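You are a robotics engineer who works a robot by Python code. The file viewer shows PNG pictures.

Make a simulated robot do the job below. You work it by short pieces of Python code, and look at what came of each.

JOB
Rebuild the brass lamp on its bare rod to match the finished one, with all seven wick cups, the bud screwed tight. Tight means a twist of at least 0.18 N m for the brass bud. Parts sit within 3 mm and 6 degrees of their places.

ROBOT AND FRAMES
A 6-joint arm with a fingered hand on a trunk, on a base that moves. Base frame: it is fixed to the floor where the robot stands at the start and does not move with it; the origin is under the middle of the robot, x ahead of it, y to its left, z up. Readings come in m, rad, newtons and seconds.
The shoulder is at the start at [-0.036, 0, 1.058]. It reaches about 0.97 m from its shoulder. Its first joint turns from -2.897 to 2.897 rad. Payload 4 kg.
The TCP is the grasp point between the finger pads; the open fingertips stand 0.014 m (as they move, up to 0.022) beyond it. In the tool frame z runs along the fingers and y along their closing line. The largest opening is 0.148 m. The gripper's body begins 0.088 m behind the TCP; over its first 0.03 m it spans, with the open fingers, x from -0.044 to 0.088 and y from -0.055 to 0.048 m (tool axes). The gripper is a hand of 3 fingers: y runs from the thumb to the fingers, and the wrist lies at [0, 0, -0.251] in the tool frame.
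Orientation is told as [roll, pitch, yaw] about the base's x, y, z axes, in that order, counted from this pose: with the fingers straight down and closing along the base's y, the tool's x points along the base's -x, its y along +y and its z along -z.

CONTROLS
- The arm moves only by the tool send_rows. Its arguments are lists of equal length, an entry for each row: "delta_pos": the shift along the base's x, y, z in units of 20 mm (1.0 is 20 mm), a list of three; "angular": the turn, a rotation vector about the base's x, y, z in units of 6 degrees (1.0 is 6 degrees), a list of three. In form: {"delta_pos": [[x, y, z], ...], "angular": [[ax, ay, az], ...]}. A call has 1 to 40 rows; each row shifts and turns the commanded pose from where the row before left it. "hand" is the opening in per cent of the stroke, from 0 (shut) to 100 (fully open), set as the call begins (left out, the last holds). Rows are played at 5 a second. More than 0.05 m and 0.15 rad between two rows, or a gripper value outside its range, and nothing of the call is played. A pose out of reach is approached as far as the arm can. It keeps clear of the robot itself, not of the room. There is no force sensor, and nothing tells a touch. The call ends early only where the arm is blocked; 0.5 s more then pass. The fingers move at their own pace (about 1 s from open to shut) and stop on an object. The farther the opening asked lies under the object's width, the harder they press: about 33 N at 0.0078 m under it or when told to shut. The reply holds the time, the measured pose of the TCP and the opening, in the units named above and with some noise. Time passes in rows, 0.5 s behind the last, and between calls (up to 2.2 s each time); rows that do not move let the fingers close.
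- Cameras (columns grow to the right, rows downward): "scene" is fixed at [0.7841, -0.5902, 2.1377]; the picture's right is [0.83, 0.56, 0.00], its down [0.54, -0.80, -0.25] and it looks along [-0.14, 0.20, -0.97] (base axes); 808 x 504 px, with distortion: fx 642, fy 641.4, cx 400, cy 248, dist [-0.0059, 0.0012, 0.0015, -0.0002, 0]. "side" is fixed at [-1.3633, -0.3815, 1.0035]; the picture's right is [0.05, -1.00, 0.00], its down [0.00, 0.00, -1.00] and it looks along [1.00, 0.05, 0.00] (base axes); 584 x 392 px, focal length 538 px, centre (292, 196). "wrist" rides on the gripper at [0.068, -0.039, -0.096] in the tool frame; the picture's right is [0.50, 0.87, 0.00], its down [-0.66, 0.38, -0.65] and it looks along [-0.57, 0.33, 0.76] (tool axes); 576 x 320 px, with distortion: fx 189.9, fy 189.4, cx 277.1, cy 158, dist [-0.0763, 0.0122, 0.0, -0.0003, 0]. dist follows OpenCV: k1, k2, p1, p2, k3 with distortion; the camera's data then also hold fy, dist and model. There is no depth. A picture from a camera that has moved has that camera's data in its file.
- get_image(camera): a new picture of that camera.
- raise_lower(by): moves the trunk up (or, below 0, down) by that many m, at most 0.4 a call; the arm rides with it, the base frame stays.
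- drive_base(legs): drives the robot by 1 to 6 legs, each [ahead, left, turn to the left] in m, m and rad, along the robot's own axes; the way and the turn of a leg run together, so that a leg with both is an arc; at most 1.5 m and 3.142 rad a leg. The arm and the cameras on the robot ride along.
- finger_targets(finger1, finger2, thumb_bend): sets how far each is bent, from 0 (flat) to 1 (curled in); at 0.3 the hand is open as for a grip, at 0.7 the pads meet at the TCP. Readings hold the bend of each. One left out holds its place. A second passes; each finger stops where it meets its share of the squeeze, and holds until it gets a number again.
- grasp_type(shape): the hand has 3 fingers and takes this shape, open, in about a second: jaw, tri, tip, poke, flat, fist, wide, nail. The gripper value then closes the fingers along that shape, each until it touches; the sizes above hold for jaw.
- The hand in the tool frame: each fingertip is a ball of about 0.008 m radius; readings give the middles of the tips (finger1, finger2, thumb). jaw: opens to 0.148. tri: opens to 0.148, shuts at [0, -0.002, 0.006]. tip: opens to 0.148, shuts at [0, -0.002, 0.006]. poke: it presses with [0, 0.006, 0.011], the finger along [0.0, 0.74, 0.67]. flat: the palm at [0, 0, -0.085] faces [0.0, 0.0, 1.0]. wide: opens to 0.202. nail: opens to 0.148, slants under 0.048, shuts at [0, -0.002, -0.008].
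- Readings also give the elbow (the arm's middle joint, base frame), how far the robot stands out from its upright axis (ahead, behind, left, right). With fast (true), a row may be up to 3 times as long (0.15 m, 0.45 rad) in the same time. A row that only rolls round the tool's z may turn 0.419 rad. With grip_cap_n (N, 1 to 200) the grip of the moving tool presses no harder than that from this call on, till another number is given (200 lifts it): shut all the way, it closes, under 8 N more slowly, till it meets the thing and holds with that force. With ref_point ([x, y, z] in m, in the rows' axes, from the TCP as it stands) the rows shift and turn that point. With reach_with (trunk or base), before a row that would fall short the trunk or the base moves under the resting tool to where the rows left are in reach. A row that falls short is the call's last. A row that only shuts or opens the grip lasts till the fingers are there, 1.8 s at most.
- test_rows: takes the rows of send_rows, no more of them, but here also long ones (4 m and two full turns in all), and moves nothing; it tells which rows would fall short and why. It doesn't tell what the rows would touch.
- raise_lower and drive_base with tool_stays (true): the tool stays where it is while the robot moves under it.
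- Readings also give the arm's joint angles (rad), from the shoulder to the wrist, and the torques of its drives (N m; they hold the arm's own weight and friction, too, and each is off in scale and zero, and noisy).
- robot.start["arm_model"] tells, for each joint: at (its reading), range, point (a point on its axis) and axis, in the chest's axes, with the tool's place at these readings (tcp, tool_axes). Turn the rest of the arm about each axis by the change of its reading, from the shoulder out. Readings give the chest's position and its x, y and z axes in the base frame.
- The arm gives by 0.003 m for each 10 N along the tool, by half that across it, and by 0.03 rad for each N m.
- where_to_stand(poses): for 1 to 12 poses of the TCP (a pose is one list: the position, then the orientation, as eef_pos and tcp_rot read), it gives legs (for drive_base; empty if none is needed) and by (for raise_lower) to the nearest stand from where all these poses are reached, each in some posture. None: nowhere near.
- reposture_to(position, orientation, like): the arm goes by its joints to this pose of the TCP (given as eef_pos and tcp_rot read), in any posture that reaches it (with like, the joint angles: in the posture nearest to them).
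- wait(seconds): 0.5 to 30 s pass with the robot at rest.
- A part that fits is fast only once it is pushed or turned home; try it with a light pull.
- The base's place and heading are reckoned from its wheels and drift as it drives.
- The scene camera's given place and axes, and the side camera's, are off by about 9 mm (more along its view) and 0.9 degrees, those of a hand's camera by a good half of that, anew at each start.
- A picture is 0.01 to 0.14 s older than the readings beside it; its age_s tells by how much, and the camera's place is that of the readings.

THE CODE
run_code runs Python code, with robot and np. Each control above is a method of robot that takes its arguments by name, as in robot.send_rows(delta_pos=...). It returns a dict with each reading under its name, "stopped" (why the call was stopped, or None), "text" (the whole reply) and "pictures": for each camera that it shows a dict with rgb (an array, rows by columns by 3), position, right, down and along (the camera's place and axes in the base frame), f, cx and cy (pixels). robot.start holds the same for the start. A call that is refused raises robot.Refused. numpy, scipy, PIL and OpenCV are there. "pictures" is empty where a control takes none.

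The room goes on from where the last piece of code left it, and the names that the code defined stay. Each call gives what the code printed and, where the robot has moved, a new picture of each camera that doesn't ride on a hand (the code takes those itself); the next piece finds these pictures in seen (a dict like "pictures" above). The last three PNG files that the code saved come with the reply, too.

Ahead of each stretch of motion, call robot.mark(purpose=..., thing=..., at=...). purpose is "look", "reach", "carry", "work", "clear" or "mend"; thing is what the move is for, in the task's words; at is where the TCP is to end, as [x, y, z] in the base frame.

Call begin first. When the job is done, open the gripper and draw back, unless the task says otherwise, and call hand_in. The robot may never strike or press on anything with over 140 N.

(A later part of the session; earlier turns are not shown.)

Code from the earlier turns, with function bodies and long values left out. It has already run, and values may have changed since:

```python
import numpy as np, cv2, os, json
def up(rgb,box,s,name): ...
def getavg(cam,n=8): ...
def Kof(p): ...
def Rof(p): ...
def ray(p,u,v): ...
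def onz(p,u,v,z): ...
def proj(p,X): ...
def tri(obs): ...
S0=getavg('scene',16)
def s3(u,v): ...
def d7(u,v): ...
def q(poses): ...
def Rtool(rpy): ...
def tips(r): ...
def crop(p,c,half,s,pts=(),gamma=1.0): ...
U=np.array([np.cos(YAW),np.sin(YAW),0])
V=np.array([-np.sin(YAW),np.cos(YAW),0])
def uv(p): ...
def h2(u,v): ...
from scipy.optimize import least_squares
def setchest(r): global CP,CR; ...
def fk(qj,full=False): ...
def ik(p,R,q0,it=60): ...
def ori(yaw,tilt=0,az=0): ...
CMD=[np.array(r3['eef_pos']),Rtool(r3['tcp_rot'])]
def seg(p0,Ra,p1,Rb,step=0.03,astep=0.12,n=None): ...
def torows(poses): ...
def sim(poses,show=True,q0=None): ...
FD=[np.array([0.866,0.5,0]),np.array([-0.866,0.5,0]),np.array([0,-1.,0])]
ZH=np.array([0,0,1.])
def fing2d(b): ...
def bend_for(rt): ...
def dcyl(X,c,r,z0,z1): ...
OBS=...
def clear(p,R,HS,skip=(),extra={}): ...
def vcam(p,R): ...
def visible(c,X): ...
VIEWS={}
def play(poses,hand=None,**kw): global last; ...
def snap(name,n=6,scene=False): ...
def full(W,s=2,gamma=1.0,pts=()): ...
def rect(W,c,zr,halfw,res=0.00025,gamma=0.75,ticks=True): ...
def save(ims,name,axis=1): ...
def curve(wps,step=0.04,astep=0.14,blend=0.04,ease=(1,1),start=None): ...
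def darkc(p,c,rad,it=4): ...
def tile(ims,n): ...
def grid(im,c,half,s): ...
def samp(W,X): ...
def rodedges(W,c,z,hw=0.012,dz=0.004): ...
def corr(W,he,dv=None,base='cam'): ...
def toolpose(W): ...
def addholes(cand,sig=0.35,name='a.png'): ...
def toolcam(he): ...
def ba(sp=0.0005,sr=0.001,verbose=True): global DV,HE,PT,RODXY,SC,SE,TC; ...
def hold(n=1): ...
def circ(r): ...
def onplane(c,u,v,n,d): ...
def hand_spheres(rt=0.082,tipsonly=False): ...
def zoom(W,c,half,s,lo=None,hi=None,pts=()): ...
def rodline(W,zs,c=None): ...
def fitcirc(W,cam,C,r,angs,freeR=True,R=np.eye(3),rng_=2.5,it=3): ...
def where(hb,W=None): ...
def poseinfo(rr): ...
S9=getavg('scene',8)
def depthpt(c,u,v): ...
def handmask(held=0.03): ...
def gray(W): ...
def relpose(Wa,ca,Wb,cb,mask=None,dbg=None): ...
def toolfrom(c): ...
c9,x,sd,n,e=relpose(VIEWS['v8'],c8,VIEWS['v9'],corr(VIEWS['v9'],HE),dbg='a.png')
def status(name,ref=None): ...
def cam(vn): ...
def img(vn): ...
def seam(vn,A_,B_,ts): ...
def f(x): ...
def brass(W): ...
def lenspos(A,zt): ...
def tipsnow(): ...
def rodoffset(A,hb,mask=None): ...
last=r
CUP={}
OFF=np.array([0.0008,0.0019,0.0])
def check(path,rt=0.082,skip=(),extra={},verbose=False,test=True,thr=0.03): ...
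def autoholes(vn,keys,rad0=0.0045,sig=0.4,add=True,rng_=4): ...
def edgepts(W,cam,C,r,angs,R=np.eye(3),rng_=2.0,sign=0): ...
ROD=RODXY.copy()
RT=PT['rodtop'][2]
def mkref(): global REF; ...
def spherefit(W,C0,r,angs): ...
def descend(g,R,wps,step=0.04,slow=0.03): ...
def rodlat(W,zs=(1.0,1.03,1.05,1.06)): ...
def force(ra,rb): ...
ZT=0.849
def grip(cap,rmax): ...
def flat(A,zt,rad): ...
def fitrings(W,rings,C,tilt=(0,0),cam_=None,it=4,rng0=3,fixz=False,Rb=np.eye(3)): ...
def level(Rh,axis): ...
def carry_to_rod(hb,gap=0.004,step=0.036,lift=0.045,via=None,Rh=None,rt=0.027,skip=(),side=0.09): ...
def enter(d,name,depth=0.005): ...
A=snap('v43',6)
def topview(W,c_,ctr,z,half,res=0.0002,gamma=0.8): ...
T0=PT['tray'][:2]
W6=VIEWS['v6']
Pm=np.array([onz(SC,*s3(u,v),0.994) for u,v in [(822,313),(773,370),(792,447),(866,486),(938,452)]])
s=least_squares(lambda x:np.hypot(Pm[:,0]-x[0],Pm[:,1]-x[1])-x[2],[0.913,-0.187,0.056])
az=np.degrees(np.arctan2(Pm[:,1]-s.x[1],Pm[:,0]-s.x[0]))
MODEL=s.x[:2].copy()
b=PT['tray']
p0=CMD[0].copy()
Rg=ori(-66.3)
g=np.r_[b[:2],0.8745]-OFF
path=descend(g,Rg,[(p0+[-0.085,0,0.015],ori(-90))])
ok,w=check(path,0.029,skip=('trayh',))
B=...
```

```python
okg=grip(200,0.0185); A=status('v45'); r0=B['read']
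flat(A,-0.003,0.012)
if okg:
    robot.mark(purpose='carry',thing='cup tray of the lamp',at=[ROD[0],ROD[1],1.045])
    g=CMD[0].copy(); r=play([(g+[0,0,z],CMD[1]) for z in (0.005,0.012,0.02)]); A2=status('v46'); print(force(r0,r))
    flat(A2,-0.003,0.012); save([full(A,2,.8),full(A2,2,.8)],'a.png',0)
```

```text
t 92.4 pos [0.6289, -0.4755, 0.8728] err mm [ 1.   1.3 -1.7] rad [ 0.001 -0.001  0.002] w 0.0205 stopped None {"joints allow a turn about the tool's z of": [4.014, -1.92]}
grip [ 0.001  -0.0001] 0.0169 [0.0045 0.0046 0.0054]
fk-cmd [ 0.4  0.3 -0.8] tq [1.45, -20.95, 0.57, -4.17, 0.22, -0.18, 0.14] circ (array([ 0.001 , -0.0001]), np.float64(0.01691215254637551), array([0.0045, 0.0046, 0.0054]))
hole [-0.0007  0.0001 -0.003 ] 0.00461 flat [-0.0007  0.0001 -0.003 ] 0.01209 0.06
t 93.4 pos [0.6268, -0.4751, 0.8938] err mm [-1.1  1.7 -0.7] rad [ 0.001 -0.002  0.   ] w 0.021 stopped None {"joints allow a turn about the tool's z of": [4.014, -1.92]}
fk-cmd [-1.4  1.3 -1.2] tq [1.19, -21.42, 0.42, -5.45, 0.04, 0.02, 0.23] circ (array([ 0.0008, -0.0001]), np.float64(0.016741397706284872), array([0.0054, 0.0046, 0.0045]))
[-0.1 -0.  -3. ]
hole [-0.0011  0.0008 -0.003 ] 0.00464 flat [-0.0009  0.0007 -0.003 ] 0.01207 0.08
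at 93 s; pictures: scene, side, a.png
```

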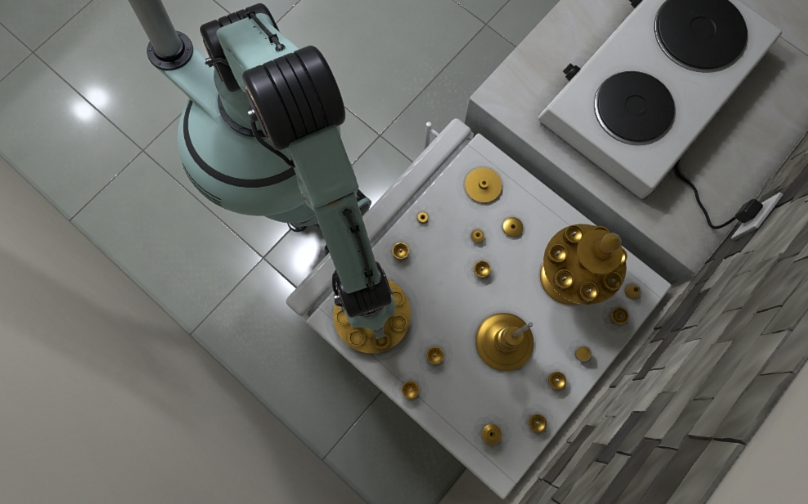

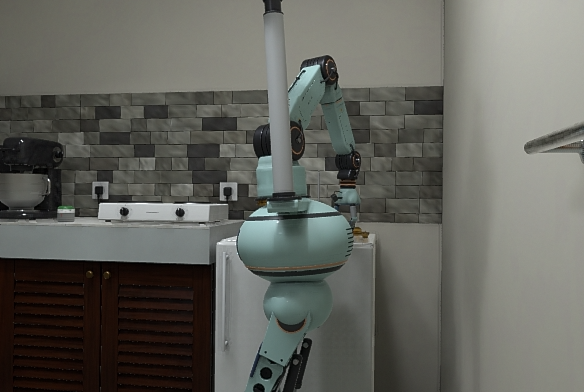

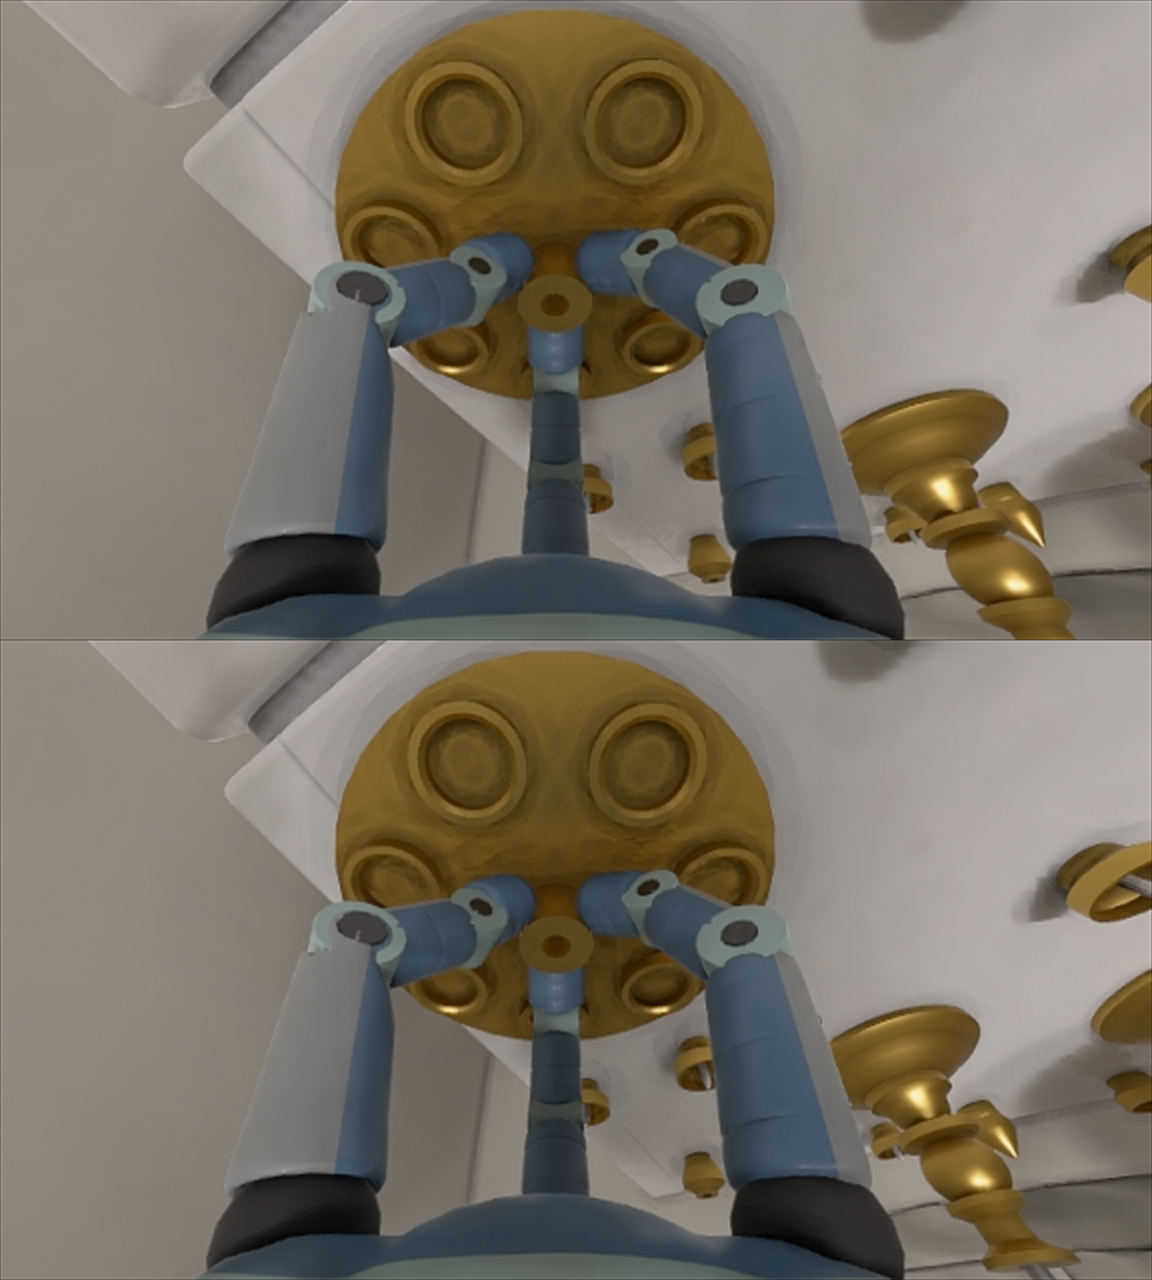

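```python
print(fitcirc(brass(B),TC,[-0.0006,0,0.018],0.078,list(range(-110,51,5)),True)[:3],fitcirc(brass(B),TC,[-0.0006,0,0.018],0.078,list(range(115,140,4))+list(range(162,187,4))+list(range(-110,51,10)),True)[:3])
for k in ('tray','trayh'): del OBS[k]
hb=np.array([-0.0004,0.0003,0.0252])
path,ok=carry_to_rod(hb,rt=0.017,lift=0.03,side=0.14,step=0.032); path=path[1:]
mn=9
for p,R in path:
    X=p+np.array([[0.079*np.cos(a),0.079*np.sin(a),0.022] for a in np.linspace(0,6.28,40)]+[[0.04*np.cos(a),0.04*np.sin(a),0.024] for a in np.linspace(0,6.28,20)])@R.T
    c={k:dcyl(X,*o).min() for k,o in OBS.items()}; k=min(c,key=c.get); print(np.round(p,3),k,round(c[k],3)); mn=min(mn,c[k])
if ok and mn>0.015:
    r=play(path); A=status('v47'); save(full(A,2,.8),'a.png')
```

```text
(array([-0.0011,  0.0001,  0.018 ]), np.float64(0.07737178871879583), np.float64(0.03782923253664583)) (array([-0.0011,  0.0001,  0.018 ]), np.float64(0.07732721240605843), np.float64(0.053733791326629476))
rows 19 clear {'rod': 0.017} j7 [-1.06 -0.22] j6min 0.51 elbowmin 0.65 dq 0.2
every row is in reach
[ 0.628 -0.477  0.916] cup1 0.053
[ 0.638 -0.473  0.945] cup3 0.065
[ 0.651 -0.467  0.973] cup3w 0.079
[ 0.664 -0.462  1.001] cup3w 0.099
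[ 0.677 -0.456  1.029] stack 0.12
[ 0.69  -0.45   1.056] stack 0.119
[ 0.704 -0.445  1.084] rod 0.105
[ 0.717 -0.439  1.112] rod 0.09
[ 0.73  -0.434  1.139] rod 0.076
[ 0.749 -0.426  1.162] rod 0.059
[ 0.777 -0.414  1.171] rod 0.038
[ 0.805 -0.402  1.17 ] rod 0.028
[ 0.834 -0.39   1.169] rod 0.025
[ 0.863 -0.378  1.168] rod 0.032
[ 0.874 -0.373  1.168] rod 0.041
[ 0.874 -0.373  1.16 ] rod 0.037
[ 0.874 -0.373  1.154] rod 0.035
[ 0.874 -0.373  1.15 ] rod 0.034
t 97.5 pos [0.8755, -0.3718, 1.1493] err mm [ 1.   1.3 -0.6] rad [-0.    -0.001 -0.001] w 0.0209 stopped None {"joints allow a turn about the tool's z of": [3.142, -2.793]}
fk-cmd [ 0.6  0.6 -0.5] tq [1.95, -29.45, 0.66, -8.14, 0.09, -0.1, 0.1] circ (array([-0.0001, -0.0005]), np.float64(0.01630821983855404), array([0.0054, 0.005 , 0.0045]))
at 97 s; pictures: scene, side, a.png
```

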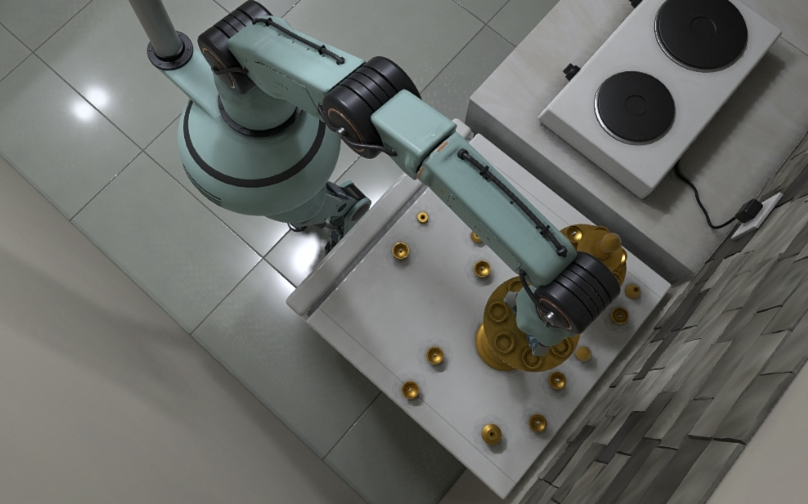

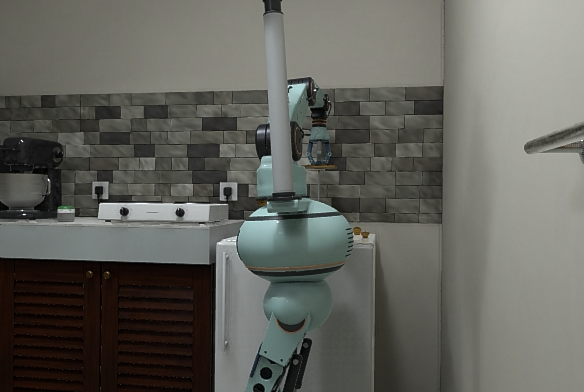

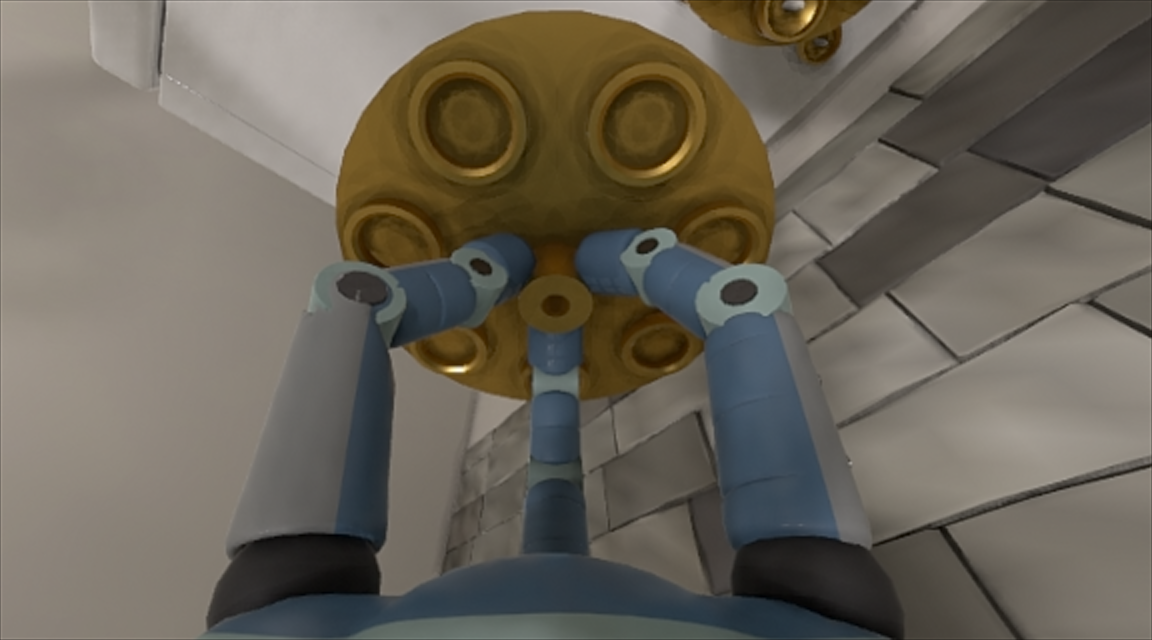

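```python
TRAY=[(0,0.0046,range(0,360,15),0),(0,0.012,range(0,360,10),0),(0.0205,0.0772,list(range(-110,51,5))+list(range(122,140,4))+list(range(162,180,4)),1)]
C,Rp,E=fitrings(B,TRAY,[-0.0006,0,-0.0035]); C,Rp,E=fitrings(A,TRAY,[-0.0006,0.0005,-0.0035]); hb=C+Rp[:,2]*0.0282; print(hb)
mT=handmask().copy(); cv2.circle(mT,(277,110),115,1,-1); mT[0:110,70:180]=1
d=rodoffset(A,hb,mT)
Sn=getavg('scene',8); h,p,R=where(C+Rp[:,2]*0.0225,A)
Cs,rs,es,Es=fitcirc(brass(Sn),SC,h,0.078,list(range(140,215,5))+list(range(275,330,5)),True); print('scene',Cs,rs,es,Cs[:2]-ROD)
save(zoom(Sn,proj(SC,h)[0],60,7,pts=Es),'a.png')
```

```text
top [-0.87  0.02 -2.72] axis [-0.  0.  1.] res 0.066 sd [0.03 0.02 0.03 0.64 0.54]
top [-0.78  0.38 -3.09] axis [-0.003  0.003  1.   ] res 0.082 sd [0.03 0.03 0.04 0.71 0.62]
[-0.0009  0.0004  0.0251]
  track [0.21 0.35 3.4 ] 39 0.24 [0.37 0.59 0.17]
  track [ 4.61 -1.82  3.37] 30 0.31 [0.77 0.66 0.36]
  given [ 0.77 -0.28  3.5 ] tilt [-0.0023  0.0022]
  cmd   [-0.15  0.46]
scene [ 0.8753 -0.3695  1.1299] 0.07597172767308169 0.11054300964913333 [-0.001   0.0024]
at 97 s; pictures: a.png
```

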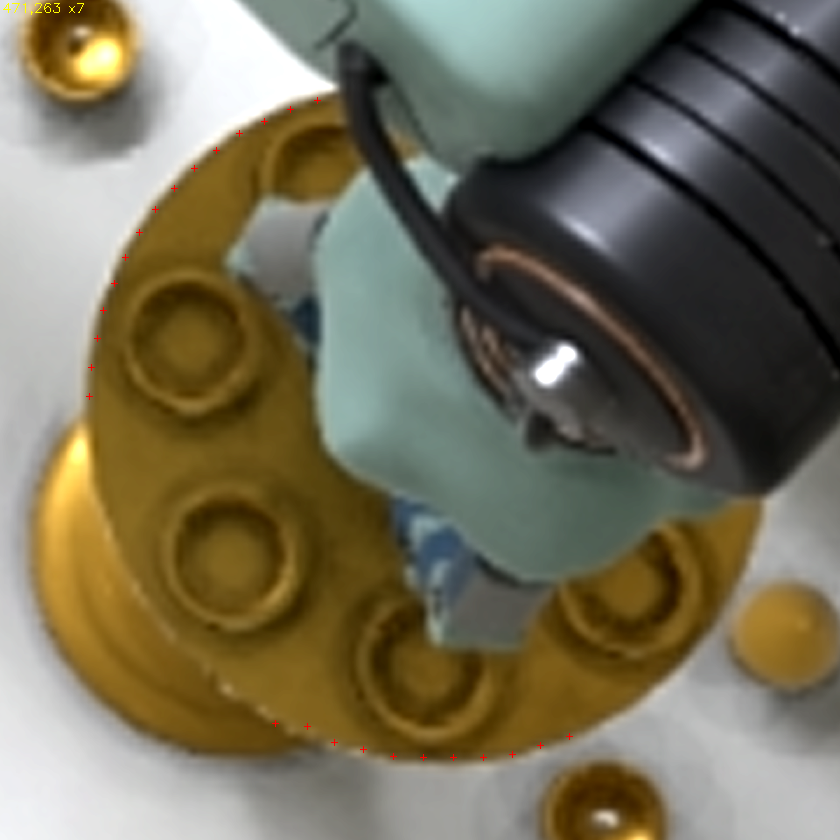

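```python
def ringcorr(W,c_,X0,rad=(0.009,0.019),srch=0.003):
    "centre of a round feature by its radial symmetry"
    best=None; rr=np.arange(rad[0],rad[1],0.0004); aa=np.radians(np.arange(0,360,10))
    D=np.stack([rr[:,None]*np.cos(aa),rr[:,None]*np.sin(aa),0*rr[:,None]*aa],-1)
    def score(x):
        px=proj(c_,(np.array(X0)+np.r_[x,0]+D).reshape(-1,3)).reshape(len(rr),len(aa),2).astype(np.float32)
        g=cv2.remap(W['avg'].astype(np.float32),px[...,0],px[...,1],cv2.INTER_CUBIC).mean(2); g=np.log(g+5); g-=cv2.GaussianBlur(g,(1,0),0.01,sigmaY=5); return -np.var(g.mean(1))
    xs=np.arange(-srch,srch+1e-6,0.0005); best=min(((score([a,b_]),a,b_) for a in xs for b_ in xs))
    xs=np.arange(-0.0005,0.00051,0.0001); best=min(((score([best[1]+a,best[2]+b_]),best[1]+a,best[2]+b_) for a in xs for b_ in xs))
    return np.array(X0)+[best[1],best[2],0]
def trayfit(P,az0):
    f=lambda x:np.concatenate([p[:2]-x[:2]-0.056*np.array([np.cos(np.radians(a)+x[2]),np.sin(np.radians(a)+x[2])]) for p,a in zip(P,az0)])
    s=least_squares(f,[P[0][0],P[0][1],0]); return s.x[:2],np.degrees(s.x[2]),np.abs(s.fun).max()
az0=16.1+360/7*np.array([3,4,5,6]); P=[ringcorr(S0,SC,np.r_[T0+0.056*np.array([np.cos(np.radians(a)),np.sin(np.radians(a))]),0.860]) for a in az0]; c,da,e=trayfit(P,az0); print('on the table',c-T0,da,e)
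az0=-7.6+360/7*np.array([4,5,6]); P=[ringcorr(Sn,SC,np.r_[ROD+0.056*np.array([np.cos(np.radians(a)),np.sin(np.radians(a))]),h[2]+0.005]) for a in az0]; c,da,e=trayfit(P,az0); print('held',c-ROD,da,e)
print('rod top in scene',onz(SC,530.25,324.5,RT)[:2]-ROD)
```

```text
on the table [-0.0004  0.0003] 0.12152478211885505 0.0002177179855087502
held [-0.0016  0.0024] -1.1605061677675659 0.0003521394626523934
rod top in scene [0.0002 0.    ]
at 97 s; pictures: none, as the robot has not moved
```

```python
def shift(Wa,Wb,c,half):
    u,v=int(round(c[0])),int(round(c[1])); f=lambda W:np.log(W['avg'].astype(np.float32).mean(2)+10)
    a=f(Wa)[v-half:v+half,u-half:u+half].copy(); M=np.array([[1,0,u-half],[0,1,v-half]],np.float32)
    cc,M=cv2.findTransformECC(a,f(Wb),M,cv2.MOTION_TRANSLATION,(3,200,1e-6),None,1); return M[:,2]-[u-half,v-half],cc
print('foot',shift(S0,Sn,(481,352),7),shift(S0,Sn,(490,363),6),'cup3',shift(S0,Sn,(435,355),11))
p9=toolfrom(c9)[0]; pn=toolpose(A)[0]
for nm,c,hf,zt in [('palm',(522,322),8,0.10),('wrist',(549,316),8,0.25),('wrist2',(558,310),14,0.26)]:
    s_,cc=shift(S9,Sn,c,hf); X=onz(SC,*c,1.1462+zt); Y=onz(SC,*(np.array(c)+s_),1.1493+zt); print(nm,s_,round(cc,3),(Y-X)*1e3)
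print('cmd diff',(CMD[0]-VIEWS['v9']['cmd'][0])*1e3)
save([zoom(S9,(535,322),40,8),zoom(Sn,(535,322),40,8)],'a.png')
```

```text
foot (array([-0.488 , -0.6534]), 0.9861362901814049) (array([0.1302, 0.0496]), 0.9931750535335884) cup3 (array([-0.0078,  0.0466]), 0.9954309813597213)
palm [ 0.5279 -0.8647] 0.961 [-0.2689  0.7835  3.1   ]
wrist [ 1.1204 -0.4129] 0.988 [0.4839 0.3783 3.1   ]
wrist2 [ 1.2072 -0.4916] 0.987 [0.4911 0.4517 3.1   ]
cmd diff [-0.5631  0.0395  3.496 ]
at 97 s; pictures: a.png
```

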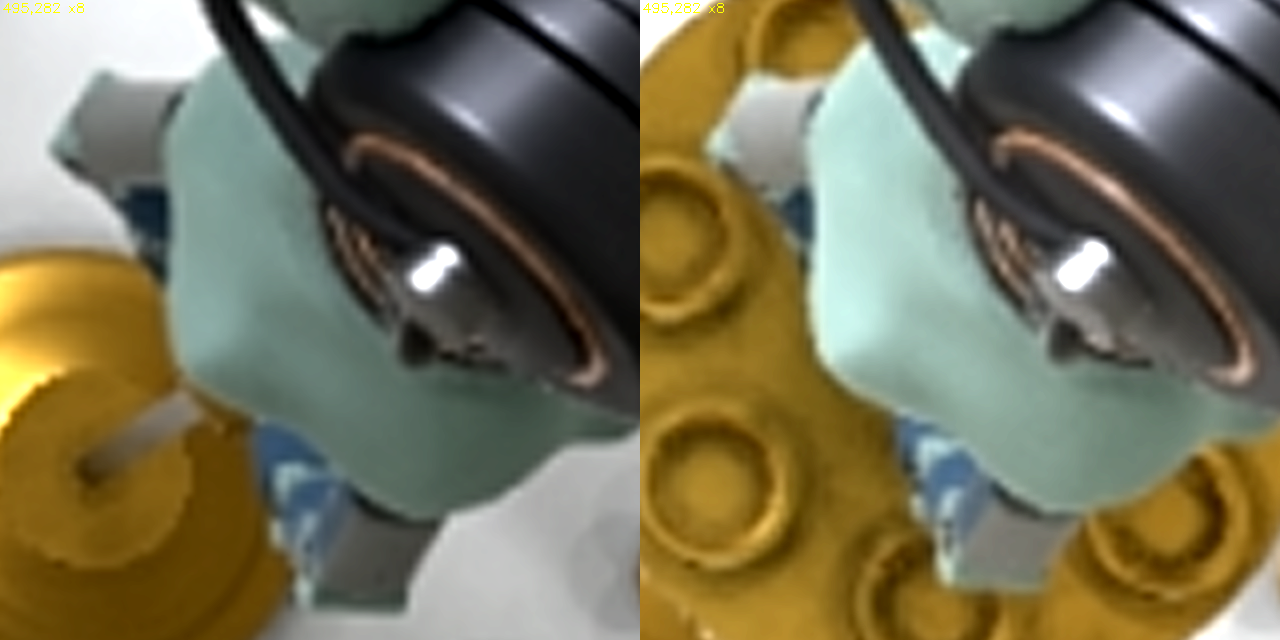

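```python
r0=last
okk,A,F=enter([0.0002,-0.0006,0.0035],'v48')
if okk:
    r=play(curve([(np.r_[CMD[0][:2]+F[:2]*0.0002,1.044],CMD[1])],step=0.014)); A=status('v49'); print(force(r0,r))
save(full(A,2,0.8),'a.png')
```

```text
t 98.3 pos [0.8754, -0.3732, 1.1412] err mm [ 0.7  0.5 -0.2] rad [-0.    -0.001 -0.001] w 0.0209 stopped None {"joints allow a turn about the tool's z of": [3.142, -2.793]}
fk-cmd [ 1.2  0.3 -0.6] tq [2.01, -29.13, 0.26, -8.73, 0.1, -0.09, 0.2] circ (array([-0.0001, -0.0005]), np.float64(0.01630821983855404), array([0.0054, 0.005 , 0.0045]))
z lag mm -0.2 force [-0.1  0.  -0.3]
t 100.4 pos [0.8764, -0.3739, 1.0435] err mm [ 1.7 -0.2 -0.5] rad [-0.    -0.001 -0.001] w 0.0208 stopped None {"joints allow a turn about the tool's z of": [3.142, -2.793]}
fk-cmd [ 1.1  0.6 -0.5] tq [2.58, -28.86, 0.54, -8.52, 0.17, -0.11, 0.19] circ (array([-0.0001, -0.0005]), np.float64(0.01630821983855404), array([0.0054, 0.005 , 0.0045]))
[-0.2  0.1  0.2]
at 100 s; pictures: scene, side, a.png
```

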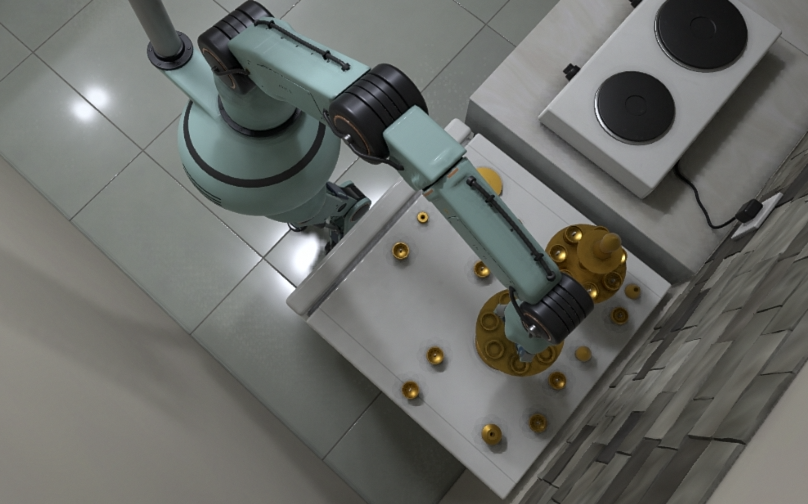

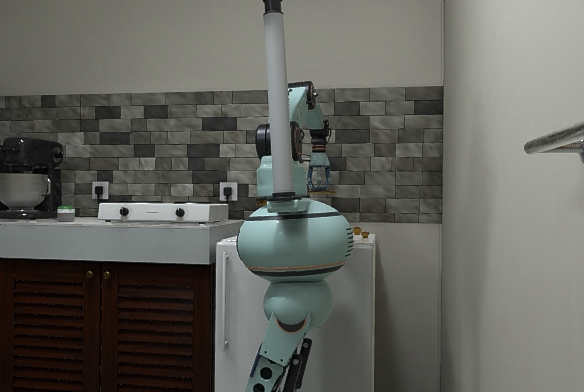

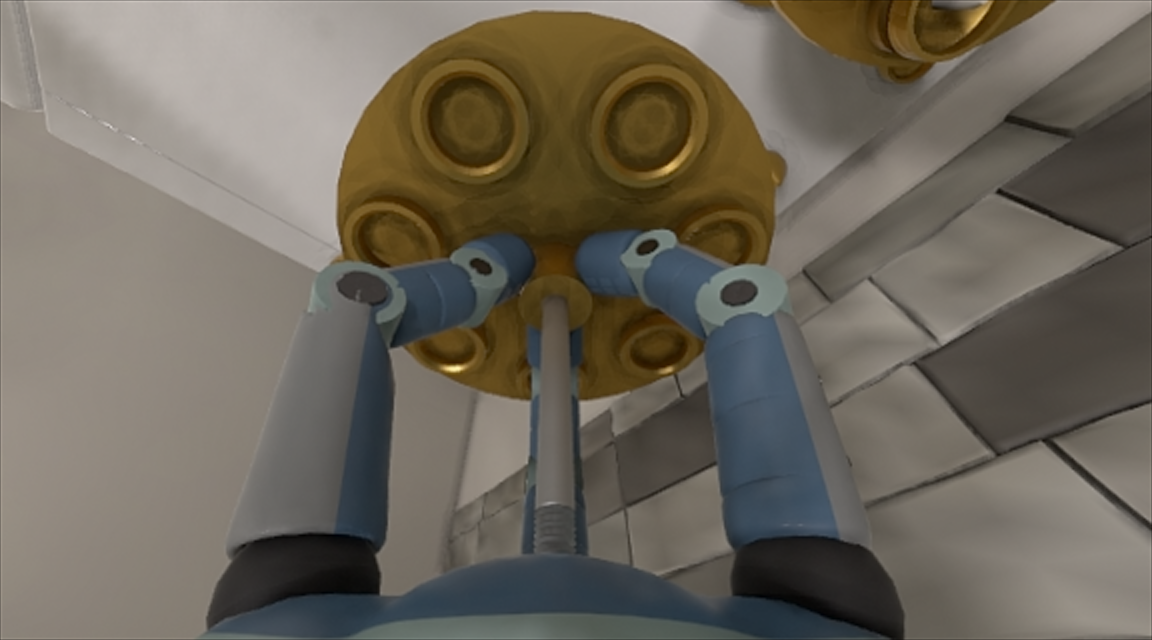

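```python
robot.mark(purpose='clear',thing='cup tray of the lamp',at=CMD[0].tolist())
r=play(hold(),hand=38); getavg('wrist',3); A=snap('v50',8,True); save(full(A,2,0.8),'a.png')
c50=cam('v50'); Rb=np.diag([1.,-1,-1])
C,Rp,E=fitrings(A,[(0.0205,0.0772,list(range(180,301,5)),1),(0,0.012,list(range(170,311,10)),0)],np.r_[ROD,0.9945],cam_=c50,Rb=Rb)
save(zoom(A,(277,100),(110,80),5,pts=E),'b.png')
```

```text
t 101.6 pos [0.8763, -0.374, 1.0436] err mm [ 1.6 -0.3 -0.4] rad [-0.    -0.001 -0.001] w 0.0553 stopped None {"joints allow a turn about the tool's z of": [3.142, -2.793]}
top [ 875.61 -372.18  994.5 ] axis [ 0.017 -0.027 -1.   ] res 0.082 sd [ 0.18  0.28  0.91 12.91  7.88]
at 102 s; pictures: scene, side, a.png, b.png
```

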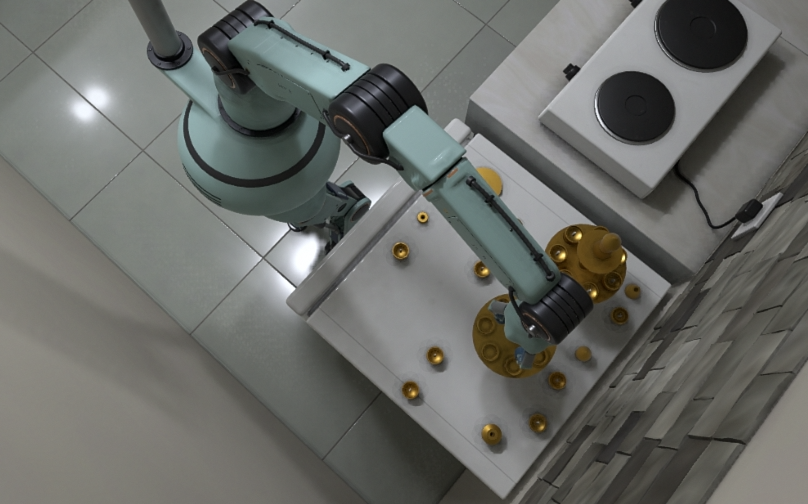

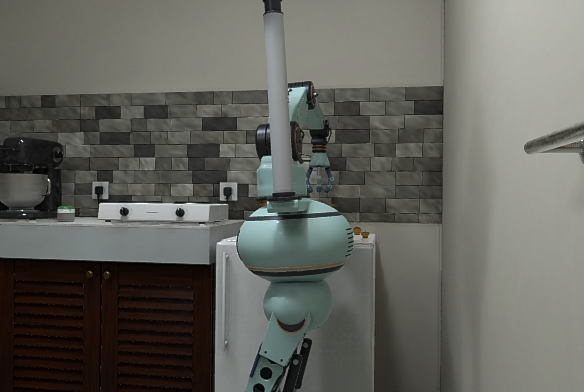

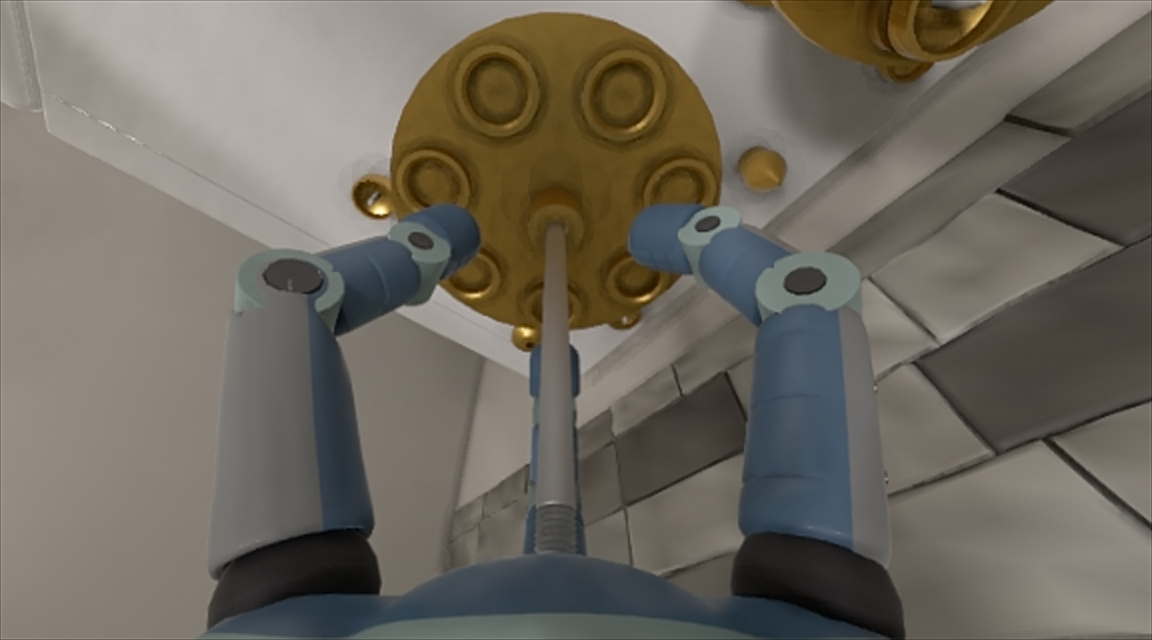

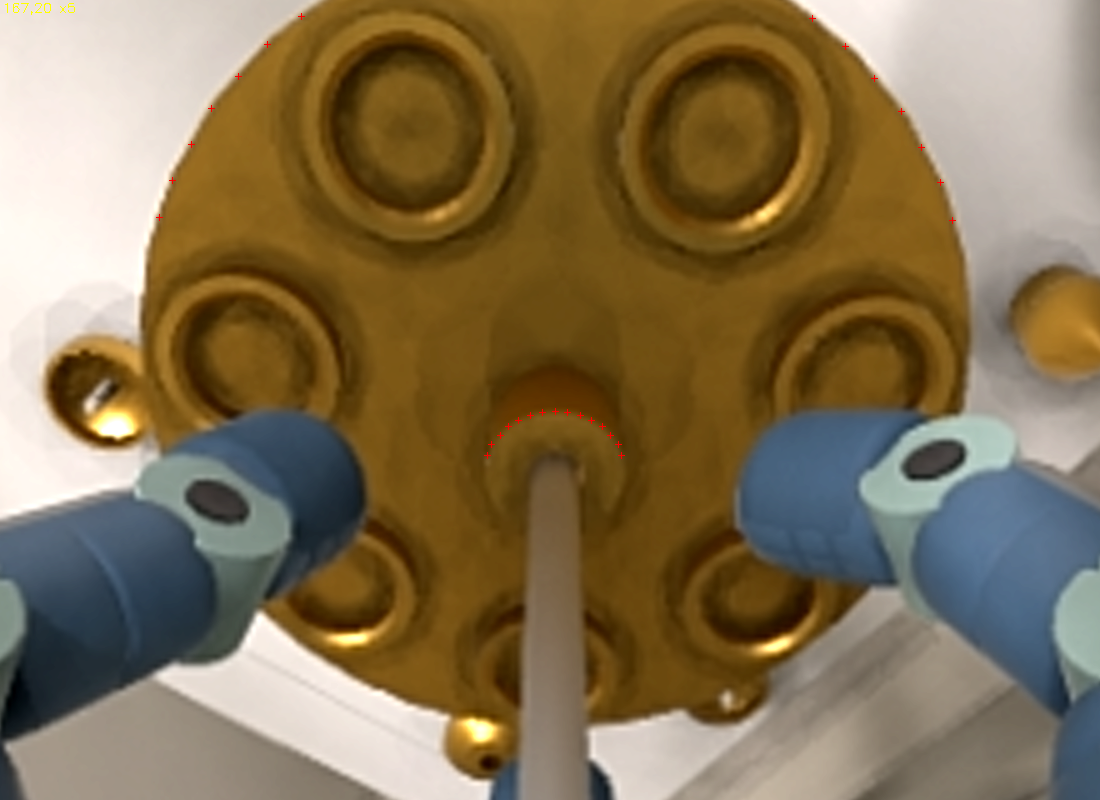

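```python
az0=-7.6+360/7*np.array([1,2,3,4]); P=[ringcorr(A,c50,np.r_[ROD+0.056*np.array([np.cos(np.radians(a)),np.sin(np.radians(a))]),0.9785],srch=0.004) for a in az0]; c,da,e=trayfit(P,az0); print('tray',c-ROD,da,e)
TAZ=-7.6+da; ZP=0.974
SOCK=[ROD+0.056*np.array([np.cos(np.radians(TAZ+360/7*i)),np.sin(np.radians(TAZ+360/7*i))]) for i in range(7)]
for k in CUP:
    X=ringcorr(S0,SC,onz(SC,*proj(SC,CUP[k])[0],0.870),rad=(0.012,0.02)); print(k,X,CUP[k]); CUP[k]=X
    OBS[k]=(X[:2],0.0172,ZT,ZT+0.0215); OBS[k+'w']=(X[:2],0.003,ZT,ZT+0.031)
OBS['stack']=(ROD,0.022,0.85,0.968); OBS['tray']=(ROD,0.078,0.966,0.979); OBS['hub']=(ROD,0.012,0.97,0.9945)
OBS['mtray']=(MODEL,0.078,0.966,0.998); OBS['mwick']=(MODEL,0.06,0.99,1.005); OBS['mdisc']=(MODEL,0.039,1.06,1.072); OBS['mstem']=(MODEL,0.021,0.85,1.06); OBS['mtop']=(MODEL,0.015,1.06,1.157)
OBS['mbase']=(MODEL,0.059,0.85,0.862); OBS['mbase2']=(MODEL,0.04,0.85,0.876); OBS['rbase']=(ROD,0.059,0.85,0.862); OBS['rbase2']=(ROD,0.04,0.85,0.876)
SH=fk(last['joint angles'],True)[2][1]; print('shoulder',SH)
def armspheres(p,R):
    w=p-R[:,2]*0.251; d=w-SH; L=np.linalg.norm(d); Lc=min(L,0.7235); a=(0.3763**2-0.3477**2+Lc*Lc)/(2*Lc); h=np.sqrt(max(0.3763**2-a*a,0))
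    u=d/L; n=CR[:,2]-u*(CR[:,2]@u); n/=np.linalg.norm(n); e=SH+u*a+n*h
    return np.array([np.r_[e+(w-e)*t,0.045] for t in np.linspace(0,1,12)]),L
def pack(skip=(),extra={}):
    O={k:v for k,v in {**OBS,**extra}.items() if k not in skip}
    return list(O),np.array([[o[0][0],o[0][1],o[1],o[2],o[3]] for o in O.values()])
def fastclear(p,R,HS,PK,table=True,more=None):
    AS,L=armspheres(p,R); X=np.r_[p+HS[:,:3]@R.T,AS[:,:3]]; rad=np.r_[HS[:,3],AS[:,3]]
    if more is not None: X=np.r_[X,p+more[:,:3]@R.T]; rad=np.r_[rad,more[:,3]]
    names,O=PK; a=np.hypot(X[:,0,None]-O[:,0],X[:,1,None]-O[:,1])-O[:,2]; b=np.maximum(O[:,3]-X[:,2,None],X[:,2,None]-O[:,4])
    D=(np.hypot(np.maximum(a,0),np.maximum(b,0))+np.minimum(np.maximum(a,b),0)-rad[:,None]).min(0)
    uu=X@U; vv=X@V
    D=np.r_[D,(1.108-uu-rad).min(),(np.hypot(np.maximum(0.065-vv,0),np.maximum(X[:,2]-0.905,0))-rad).min(),(np.hypot(np.maximum(0.085-vv,0),np.maximum(X[:,2]-0.975,0))-rad).min()]
    nm=names+['wall','counter','stove']; i=np.argmin(D); return D[i],nm[i],L,(X[:,2]-ZT-rad).min()
def search(ctr,skip,rt=0.03,tilts=range(0,62,3),need=0.008,maxL=0.716,extra={},show=4):
    HS=hand_spheres(rt); PK=pack(skip,extra)
    for t in tilts:
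        out=[]
        for az in (range(-100,101,5) if t else [0]):
            R=ori(0,t,az); p=np.array(ctr)-R[:,2]*0.0055
            if np.linalg.norm(p-R[:,2]*0.251-SH)>maxL: continue
            for yaw in range(-240,80,10):
                R=ori(yaw,t,az); c,k,L,tb=fastclear(p,R,HS,PK)
                if c>need: out.append((round(c,4),az,yaw,k,round(L,4),round(tb,4)))
        if out:
            out.sort(reverse=True); print('tilt',t,len(out),out[:show]); return t,out
    print('none')
for k in ['cup5','cup6','cup7']: print(k); search(np.r_[CUP[k][:2],ZT+0.0165],(k,k+'w'))
print('vase'); search(np.r_[PT['vase'][:2],ZT+0.023],('vase',))
print('bud'); search(np.r_[PT['budtip'][:2],ZT+0.018],('bud','cup5','cup6','cup7','cup6w','cup7w'))
print('cone'); search(np.r_[PT['cone'][:2],ZT+0.014],('cone','cup7','cup7w'))
```

```text
tray [-0.0008 -0.0006] -3.141471596828876 0.0009129631999247184
cup1 [ 0.6023 -0.3334  0.87  ] [ 0.6032 -0.334   0.8735]
cup2 [ 0.7635 -0.2766  0.87  ] [ 0.7621 -0.2744  0.8735]
cup3 [ 0.7782 -0.4745  0.87  ] [ 0.7765 -0.4729  0.8735]
cup4 [ 0.774  -0.5565  0.87  ] [ 0.7721 -0.555   0.8735]
cup5 [ 1.0091 -0.4734  0.87  ] [ 1.009  -0.4729  0.8735]
cup6 [ 0.9997 -0.3838  0.87  ] [ 1.0005 -0.3826  0.8735]
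cup7 [ 1.0396 -0.2032  0.87  ] [ 1.0397 -0.2039  0.8735]
shoulder [ 0.2265 -0.2447  1.1677]
cup5
tilt 30 13 [(np.float64(0.0117), 15, 50, 'tray', np.float64(0.7133), np.float64(-0.0074)), (np.float64(0.0117), 15, 30, 'tray', np.float64(0.7133), np.float64(-0.007)), (np.float64(0.0117), 15, 10, 'tray', np.float64(0.7133), np.float64(-0.0048)), (np.float64(0.0117), 15, -190, 'tray', np.float64(0.7133), np.float64(-0.0074))]
cup6
none
cup7
none
vase
tilt 15 205 [(np.float64(0.042), -5, 70, 'tray', np.float64(0.7142), np.float64(0.0085)), (np.float64(0.042), -5, -30, 'tray', np.float64(0.7142), np.float64(0.0095)), (np.float64(0.042), -5, -50, 'tray', np.float64(0.7142), np.float64(0.0085)), (np.float64(0.042), -5, -170, 'tray', np.float64(0.7142), np.float64(0.0085))]
bud
none
cone
none
at 102 s; pictures: none, as the robot has not moved
```

```python
def finger_pts(rt):
    rs=[-0.005,0.008,0.022,0.052,0.082]
    return np.array([[0.036,-0.0876],[np.interp(rt,rs,[.040,.045,.051,.0644,.066]),np.interp(rt,rs,[-.037,-.038,-.040,-.046,-.047])],
                [np.interp(rt,rs,[.015,.026,.038,.0606,.077]),np.interp(rt,rs,[-.008,-.008,-.0105,-.0134,-.016])],[rt,0.0055]])
def hand_spheres(rt=0.082):
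    S=[]; rts=[rt]*3 if np.isscalar(rt) else rt
    for d,rt in zip(FD,rts):
        f=finger_pts(rt)
        for i in range(3):
            for t in ((0,0.25,0.5,0.75) if i<2 else (0,0.5)): 
                a=f[i]*(1-t)+f[i+1]*t; S.append(np.r_[a[0]*d+a[1]*ZH,0.011 if i<2 else 0.0103])
        S.append(np.r_[f[3][0]*d+f[3][1]*ZH,0.0095])
    for z,rr,sr in ((-0.097,0.038,0.010),(-0.111,0.037,0.011),(-0.128,0.029,0.013)):
        for a in np.arange(0,360,20): S.append([rr*np.cos(np.radians(a)),rr*np.sin(np.radians(a)),z,sr])
    for a in np.arange(0,360,60): S.append([0.02*np.cos(np.radians(a)),0.02*np.sin(np.radians(a)),-0.099,0.014])
    S.append([0,0,-0.1,0.015])
    for z,sr in ((-0.14,.032),(-0.16,.031),(-0.18,.036),(-0.2,.04),(-0.22,.042)): S.append([0,0,z,sr])
    S.append([0,0,-0.251,0.054])
    cd=np.array([0.866,-0.5,0])
    S.append(np.r_[0.058*cd-0.117*ZH,0.009]); S.append(np.r_[0.07*cd-0.114*ZH,0.009]); S.append(np.r_[0.086*cd-0.106*ZH,0.017])
    return np.array(S)
SH0=SH.copy()
def armspheres(p,R):
    w=p-R[:,2]*0.251; d=w-SH; L=np.linalg.norm(d); Lc=min(L,0.7235); a=(0.3763**2-0.3477**2+Lc*Lc)/(2*Lc); h=np.sqrt(max(0.3763**2-a*a,0))
    u=d/L; n=CR[:,2]-u*(CR[:,2]@u); n/=np.linalg.norm(n); e=SH+u*a+n*h
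    return np.array([np.r_[e+(w-e)*t,0.05-0.012*t] for t in np.linspace(0,1,12)]),L
def ori2(tilt,az,roll):
    "roll 0: finger2 on the upper side, camera below; 120/240: the other fingers up"
    return ori(az-30+roll,tilt,az)
def pinch_pose(ctr,tilt,az,roll,Rp=0.023):
    "TCP such that the two low tips lie either side of ctr"
    R=ori2(tilt,az,roll); up=int(np.argmax([(R@d)[2] for d in FD])); mid=-FD[up]*0.5*Rp+0.0055*ZH
    return np.array(ctr)-R@mid,R,up
def search2(ctr,skip,stands,need=0.006,maxL=0.717,rt=0.034,rup=0.02,extra={},tmax=86):
    global SH
    PK=pack(skip,extra); HSs={up:hand_spheres([rup if i==up else rt for i in range(3)]) for up in range(3)}
    for vs,zs in stands:
        SH=0.253*U+vs*V+zs*ZH; res={}
        for t in range(15,tmax,5):
            for az in range(-90,91,4):
                for roll in (0,120,240):
                    p,R,up=pinch_pose(ctr,t,az,roll)
                    if np.linalg.norm(p-R[:,2]*0.251-SH)>maxL: continue
                    c,k,L,tb=fastclear(p,R,HSs[up],PK)
                    if tb>-0.004 and c>res.get(t,(-1,))[0]: res[t]=(round(c*1e3,1),az,roll,k)
                    
        good={t:v for t,v in res.items() if v[0]>need*1e3}
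        ts=sorted(good); best=max(res.items(),key=lambda a:a[1][0]) if res else None
        print('  stand',vs,zs,'first',(ts[0],)+tuple(map(str,good[ts[0]])) if ts else None,'best',(best[0],)+tuple(map(str,best[1])) if best else None)
    SH=SH0.copy()
ST=[(-0.217,1.168),(-0.24,1.06),(-0.35,1.168),(-0.37,1.06),(-0.47,1.168),(-0.47,1.06)]
near=('cup1','cup2','cup3','cup4','cup1w','cup2w','cup3w','cup4w')
print('cup5'); search2(np.r_[CUP['cup5'][:2],ZT+0.017],near+('cup5','cup5w','vase'),ST)
print('cup6'); search2(np.r_[CUP['cup6'][:2],ZT+0.017],near+('cup5','cup5w','cup6','cup6w','vase'),ST)
print('bud'); search2(np.r_[PT['budtip'][:2],ZT+0.02],near+('cup5','cup5w','cup6','cup6w','vase','bud'),ST)
ST2=ST+[(0.2,1.168),(0.2,1.06)]
print('cup7'); search2(np.r_[CUP['cup7'][:2],ZT+0.017],near+('cup5','cup5w','cup6','cup6w','vase','bud','cup7','cup7w','cone'),ST2)
print('cone'); search2(np.r_[PT['cone'][:2],ZT+0.013],near+('cup5','cup5w','cup6','cup6w','vase','bud','cup7','cup7w','cone'),ST2)
```

```text
cup5
  stand -0.217 1.168 first (65, '9.4', '6', '120', 'tray') best (65, '9.4', '6', '120', 'tray')
  stand -0.24 1.06 first (65, '9.4', '6', '120', 'tray') best (65, '9.4', '6', '120', 'tray')
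  stand -0.35 1.168 first (65, '9.4', '6', '120', 'tray') best (65, '9.4', '6', '120', 'tray')
  stand -0.37 1.06 first (65, '9.4', '6', '120', 'tray') best (65, '9.4', '6', '120', 'tray')
  stand -0.47 1.168 first (65, '9.4', '6', '120', 'tray') best (65, '9.4', '6', '120', 'tray')
  stand -0.47 1.06 first (65, '9.4', '6', '120', 'tray') best (65, '9.4', '6', '120', 'tray')
cup6
  stand -0.217 1.168 first None best (75, '-11.1', '46', '240', 'stack')
  stand -0.24 1.06 first None best (60, '0.5', '54', '120', 'rbase')
  stand -0.35 1.168 first None best (60, '0.5', '54', '120', 'rbase')
  stand -0.37 1.06 first None best (55, '2.2', '62', '0', 'tray')
  stand -0.47 1.168 first None best (60, '0.5', '54', '120', 'rbase')
  stand -0.47 1.06 first None best (55, '2.2', '62', '0', 'tray')
bud
  stand -0.217 1.168 first None best (20, '4.9', '-6', '120', 'tray')
  stand -0.24 1.06 first None best (75, '4.7', '58', '120', 'tray')
  stand -0.35 1.168 first None best (75, '-1.8', '54', '240', 'tray')
  stand -0.37 1.06 first None best (75, '4.7', '58', '120', 'tray')
  stand -0.47 1.168 first None best (75, '-1.8', '54', '240', 'tray')
  stand -0.47 1.06 first None best (75, '4.7', '58', '120', 'tray')
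cup7
  stand -0.217 1.168 first None best (55, '-25.7', '50', '240', 'tray')
  stand -0.24 1.06 first None best (35, '-26.4', '42', '240', 'mtray')
  stand -0.35 1.168 first None best (40, '-28.6', '38', '240', 'mtray')
  stand -0.37 1.06 first None best (40, '-28.6', '38', '240', 'mtray')
  stand -0.47 1.168 first None best (55, '-25.7', '38', '240', 'tray')
  stand -0.47 1.06 first None best (55, '-26.9', '46', '240', 'rod')
  stand 0.2 1.168 first None best (70, '-20.1', '14', '240', 'mstem')
  stand 0.2 1.06 first None best (70, '-18.9', '18', '240', 'mstem')
cone
  stand -0.217 1.168 first None best (60, '-32.8', '54', '240', 'tray')
  stand -0.24 1.06 first None best (55, '-25.4', '58', '240', 'mtray')
  stand -0.35 1.168 first None best (60, '-34.7', '50', '240', 'mtray')
  stand -0.37 1.06 first None best (60, '-32.8', '54', '240', 'tray')
  stand -0.47 1.168 first None best (70, '-28.4', '34', '240', 'mstem')
  stand -0.47 1.06 first None best (70, '-48.5', '46', '240', 'tray')
  stand 0.2 1.168 first None best (40, '1.2', '-58', '240', 'wall')
  stand 0.2 1.06 first None best (40, '1.2', '-58', '240', 'wall')
at 102 s; pictures: none, as the robot has not moved
```

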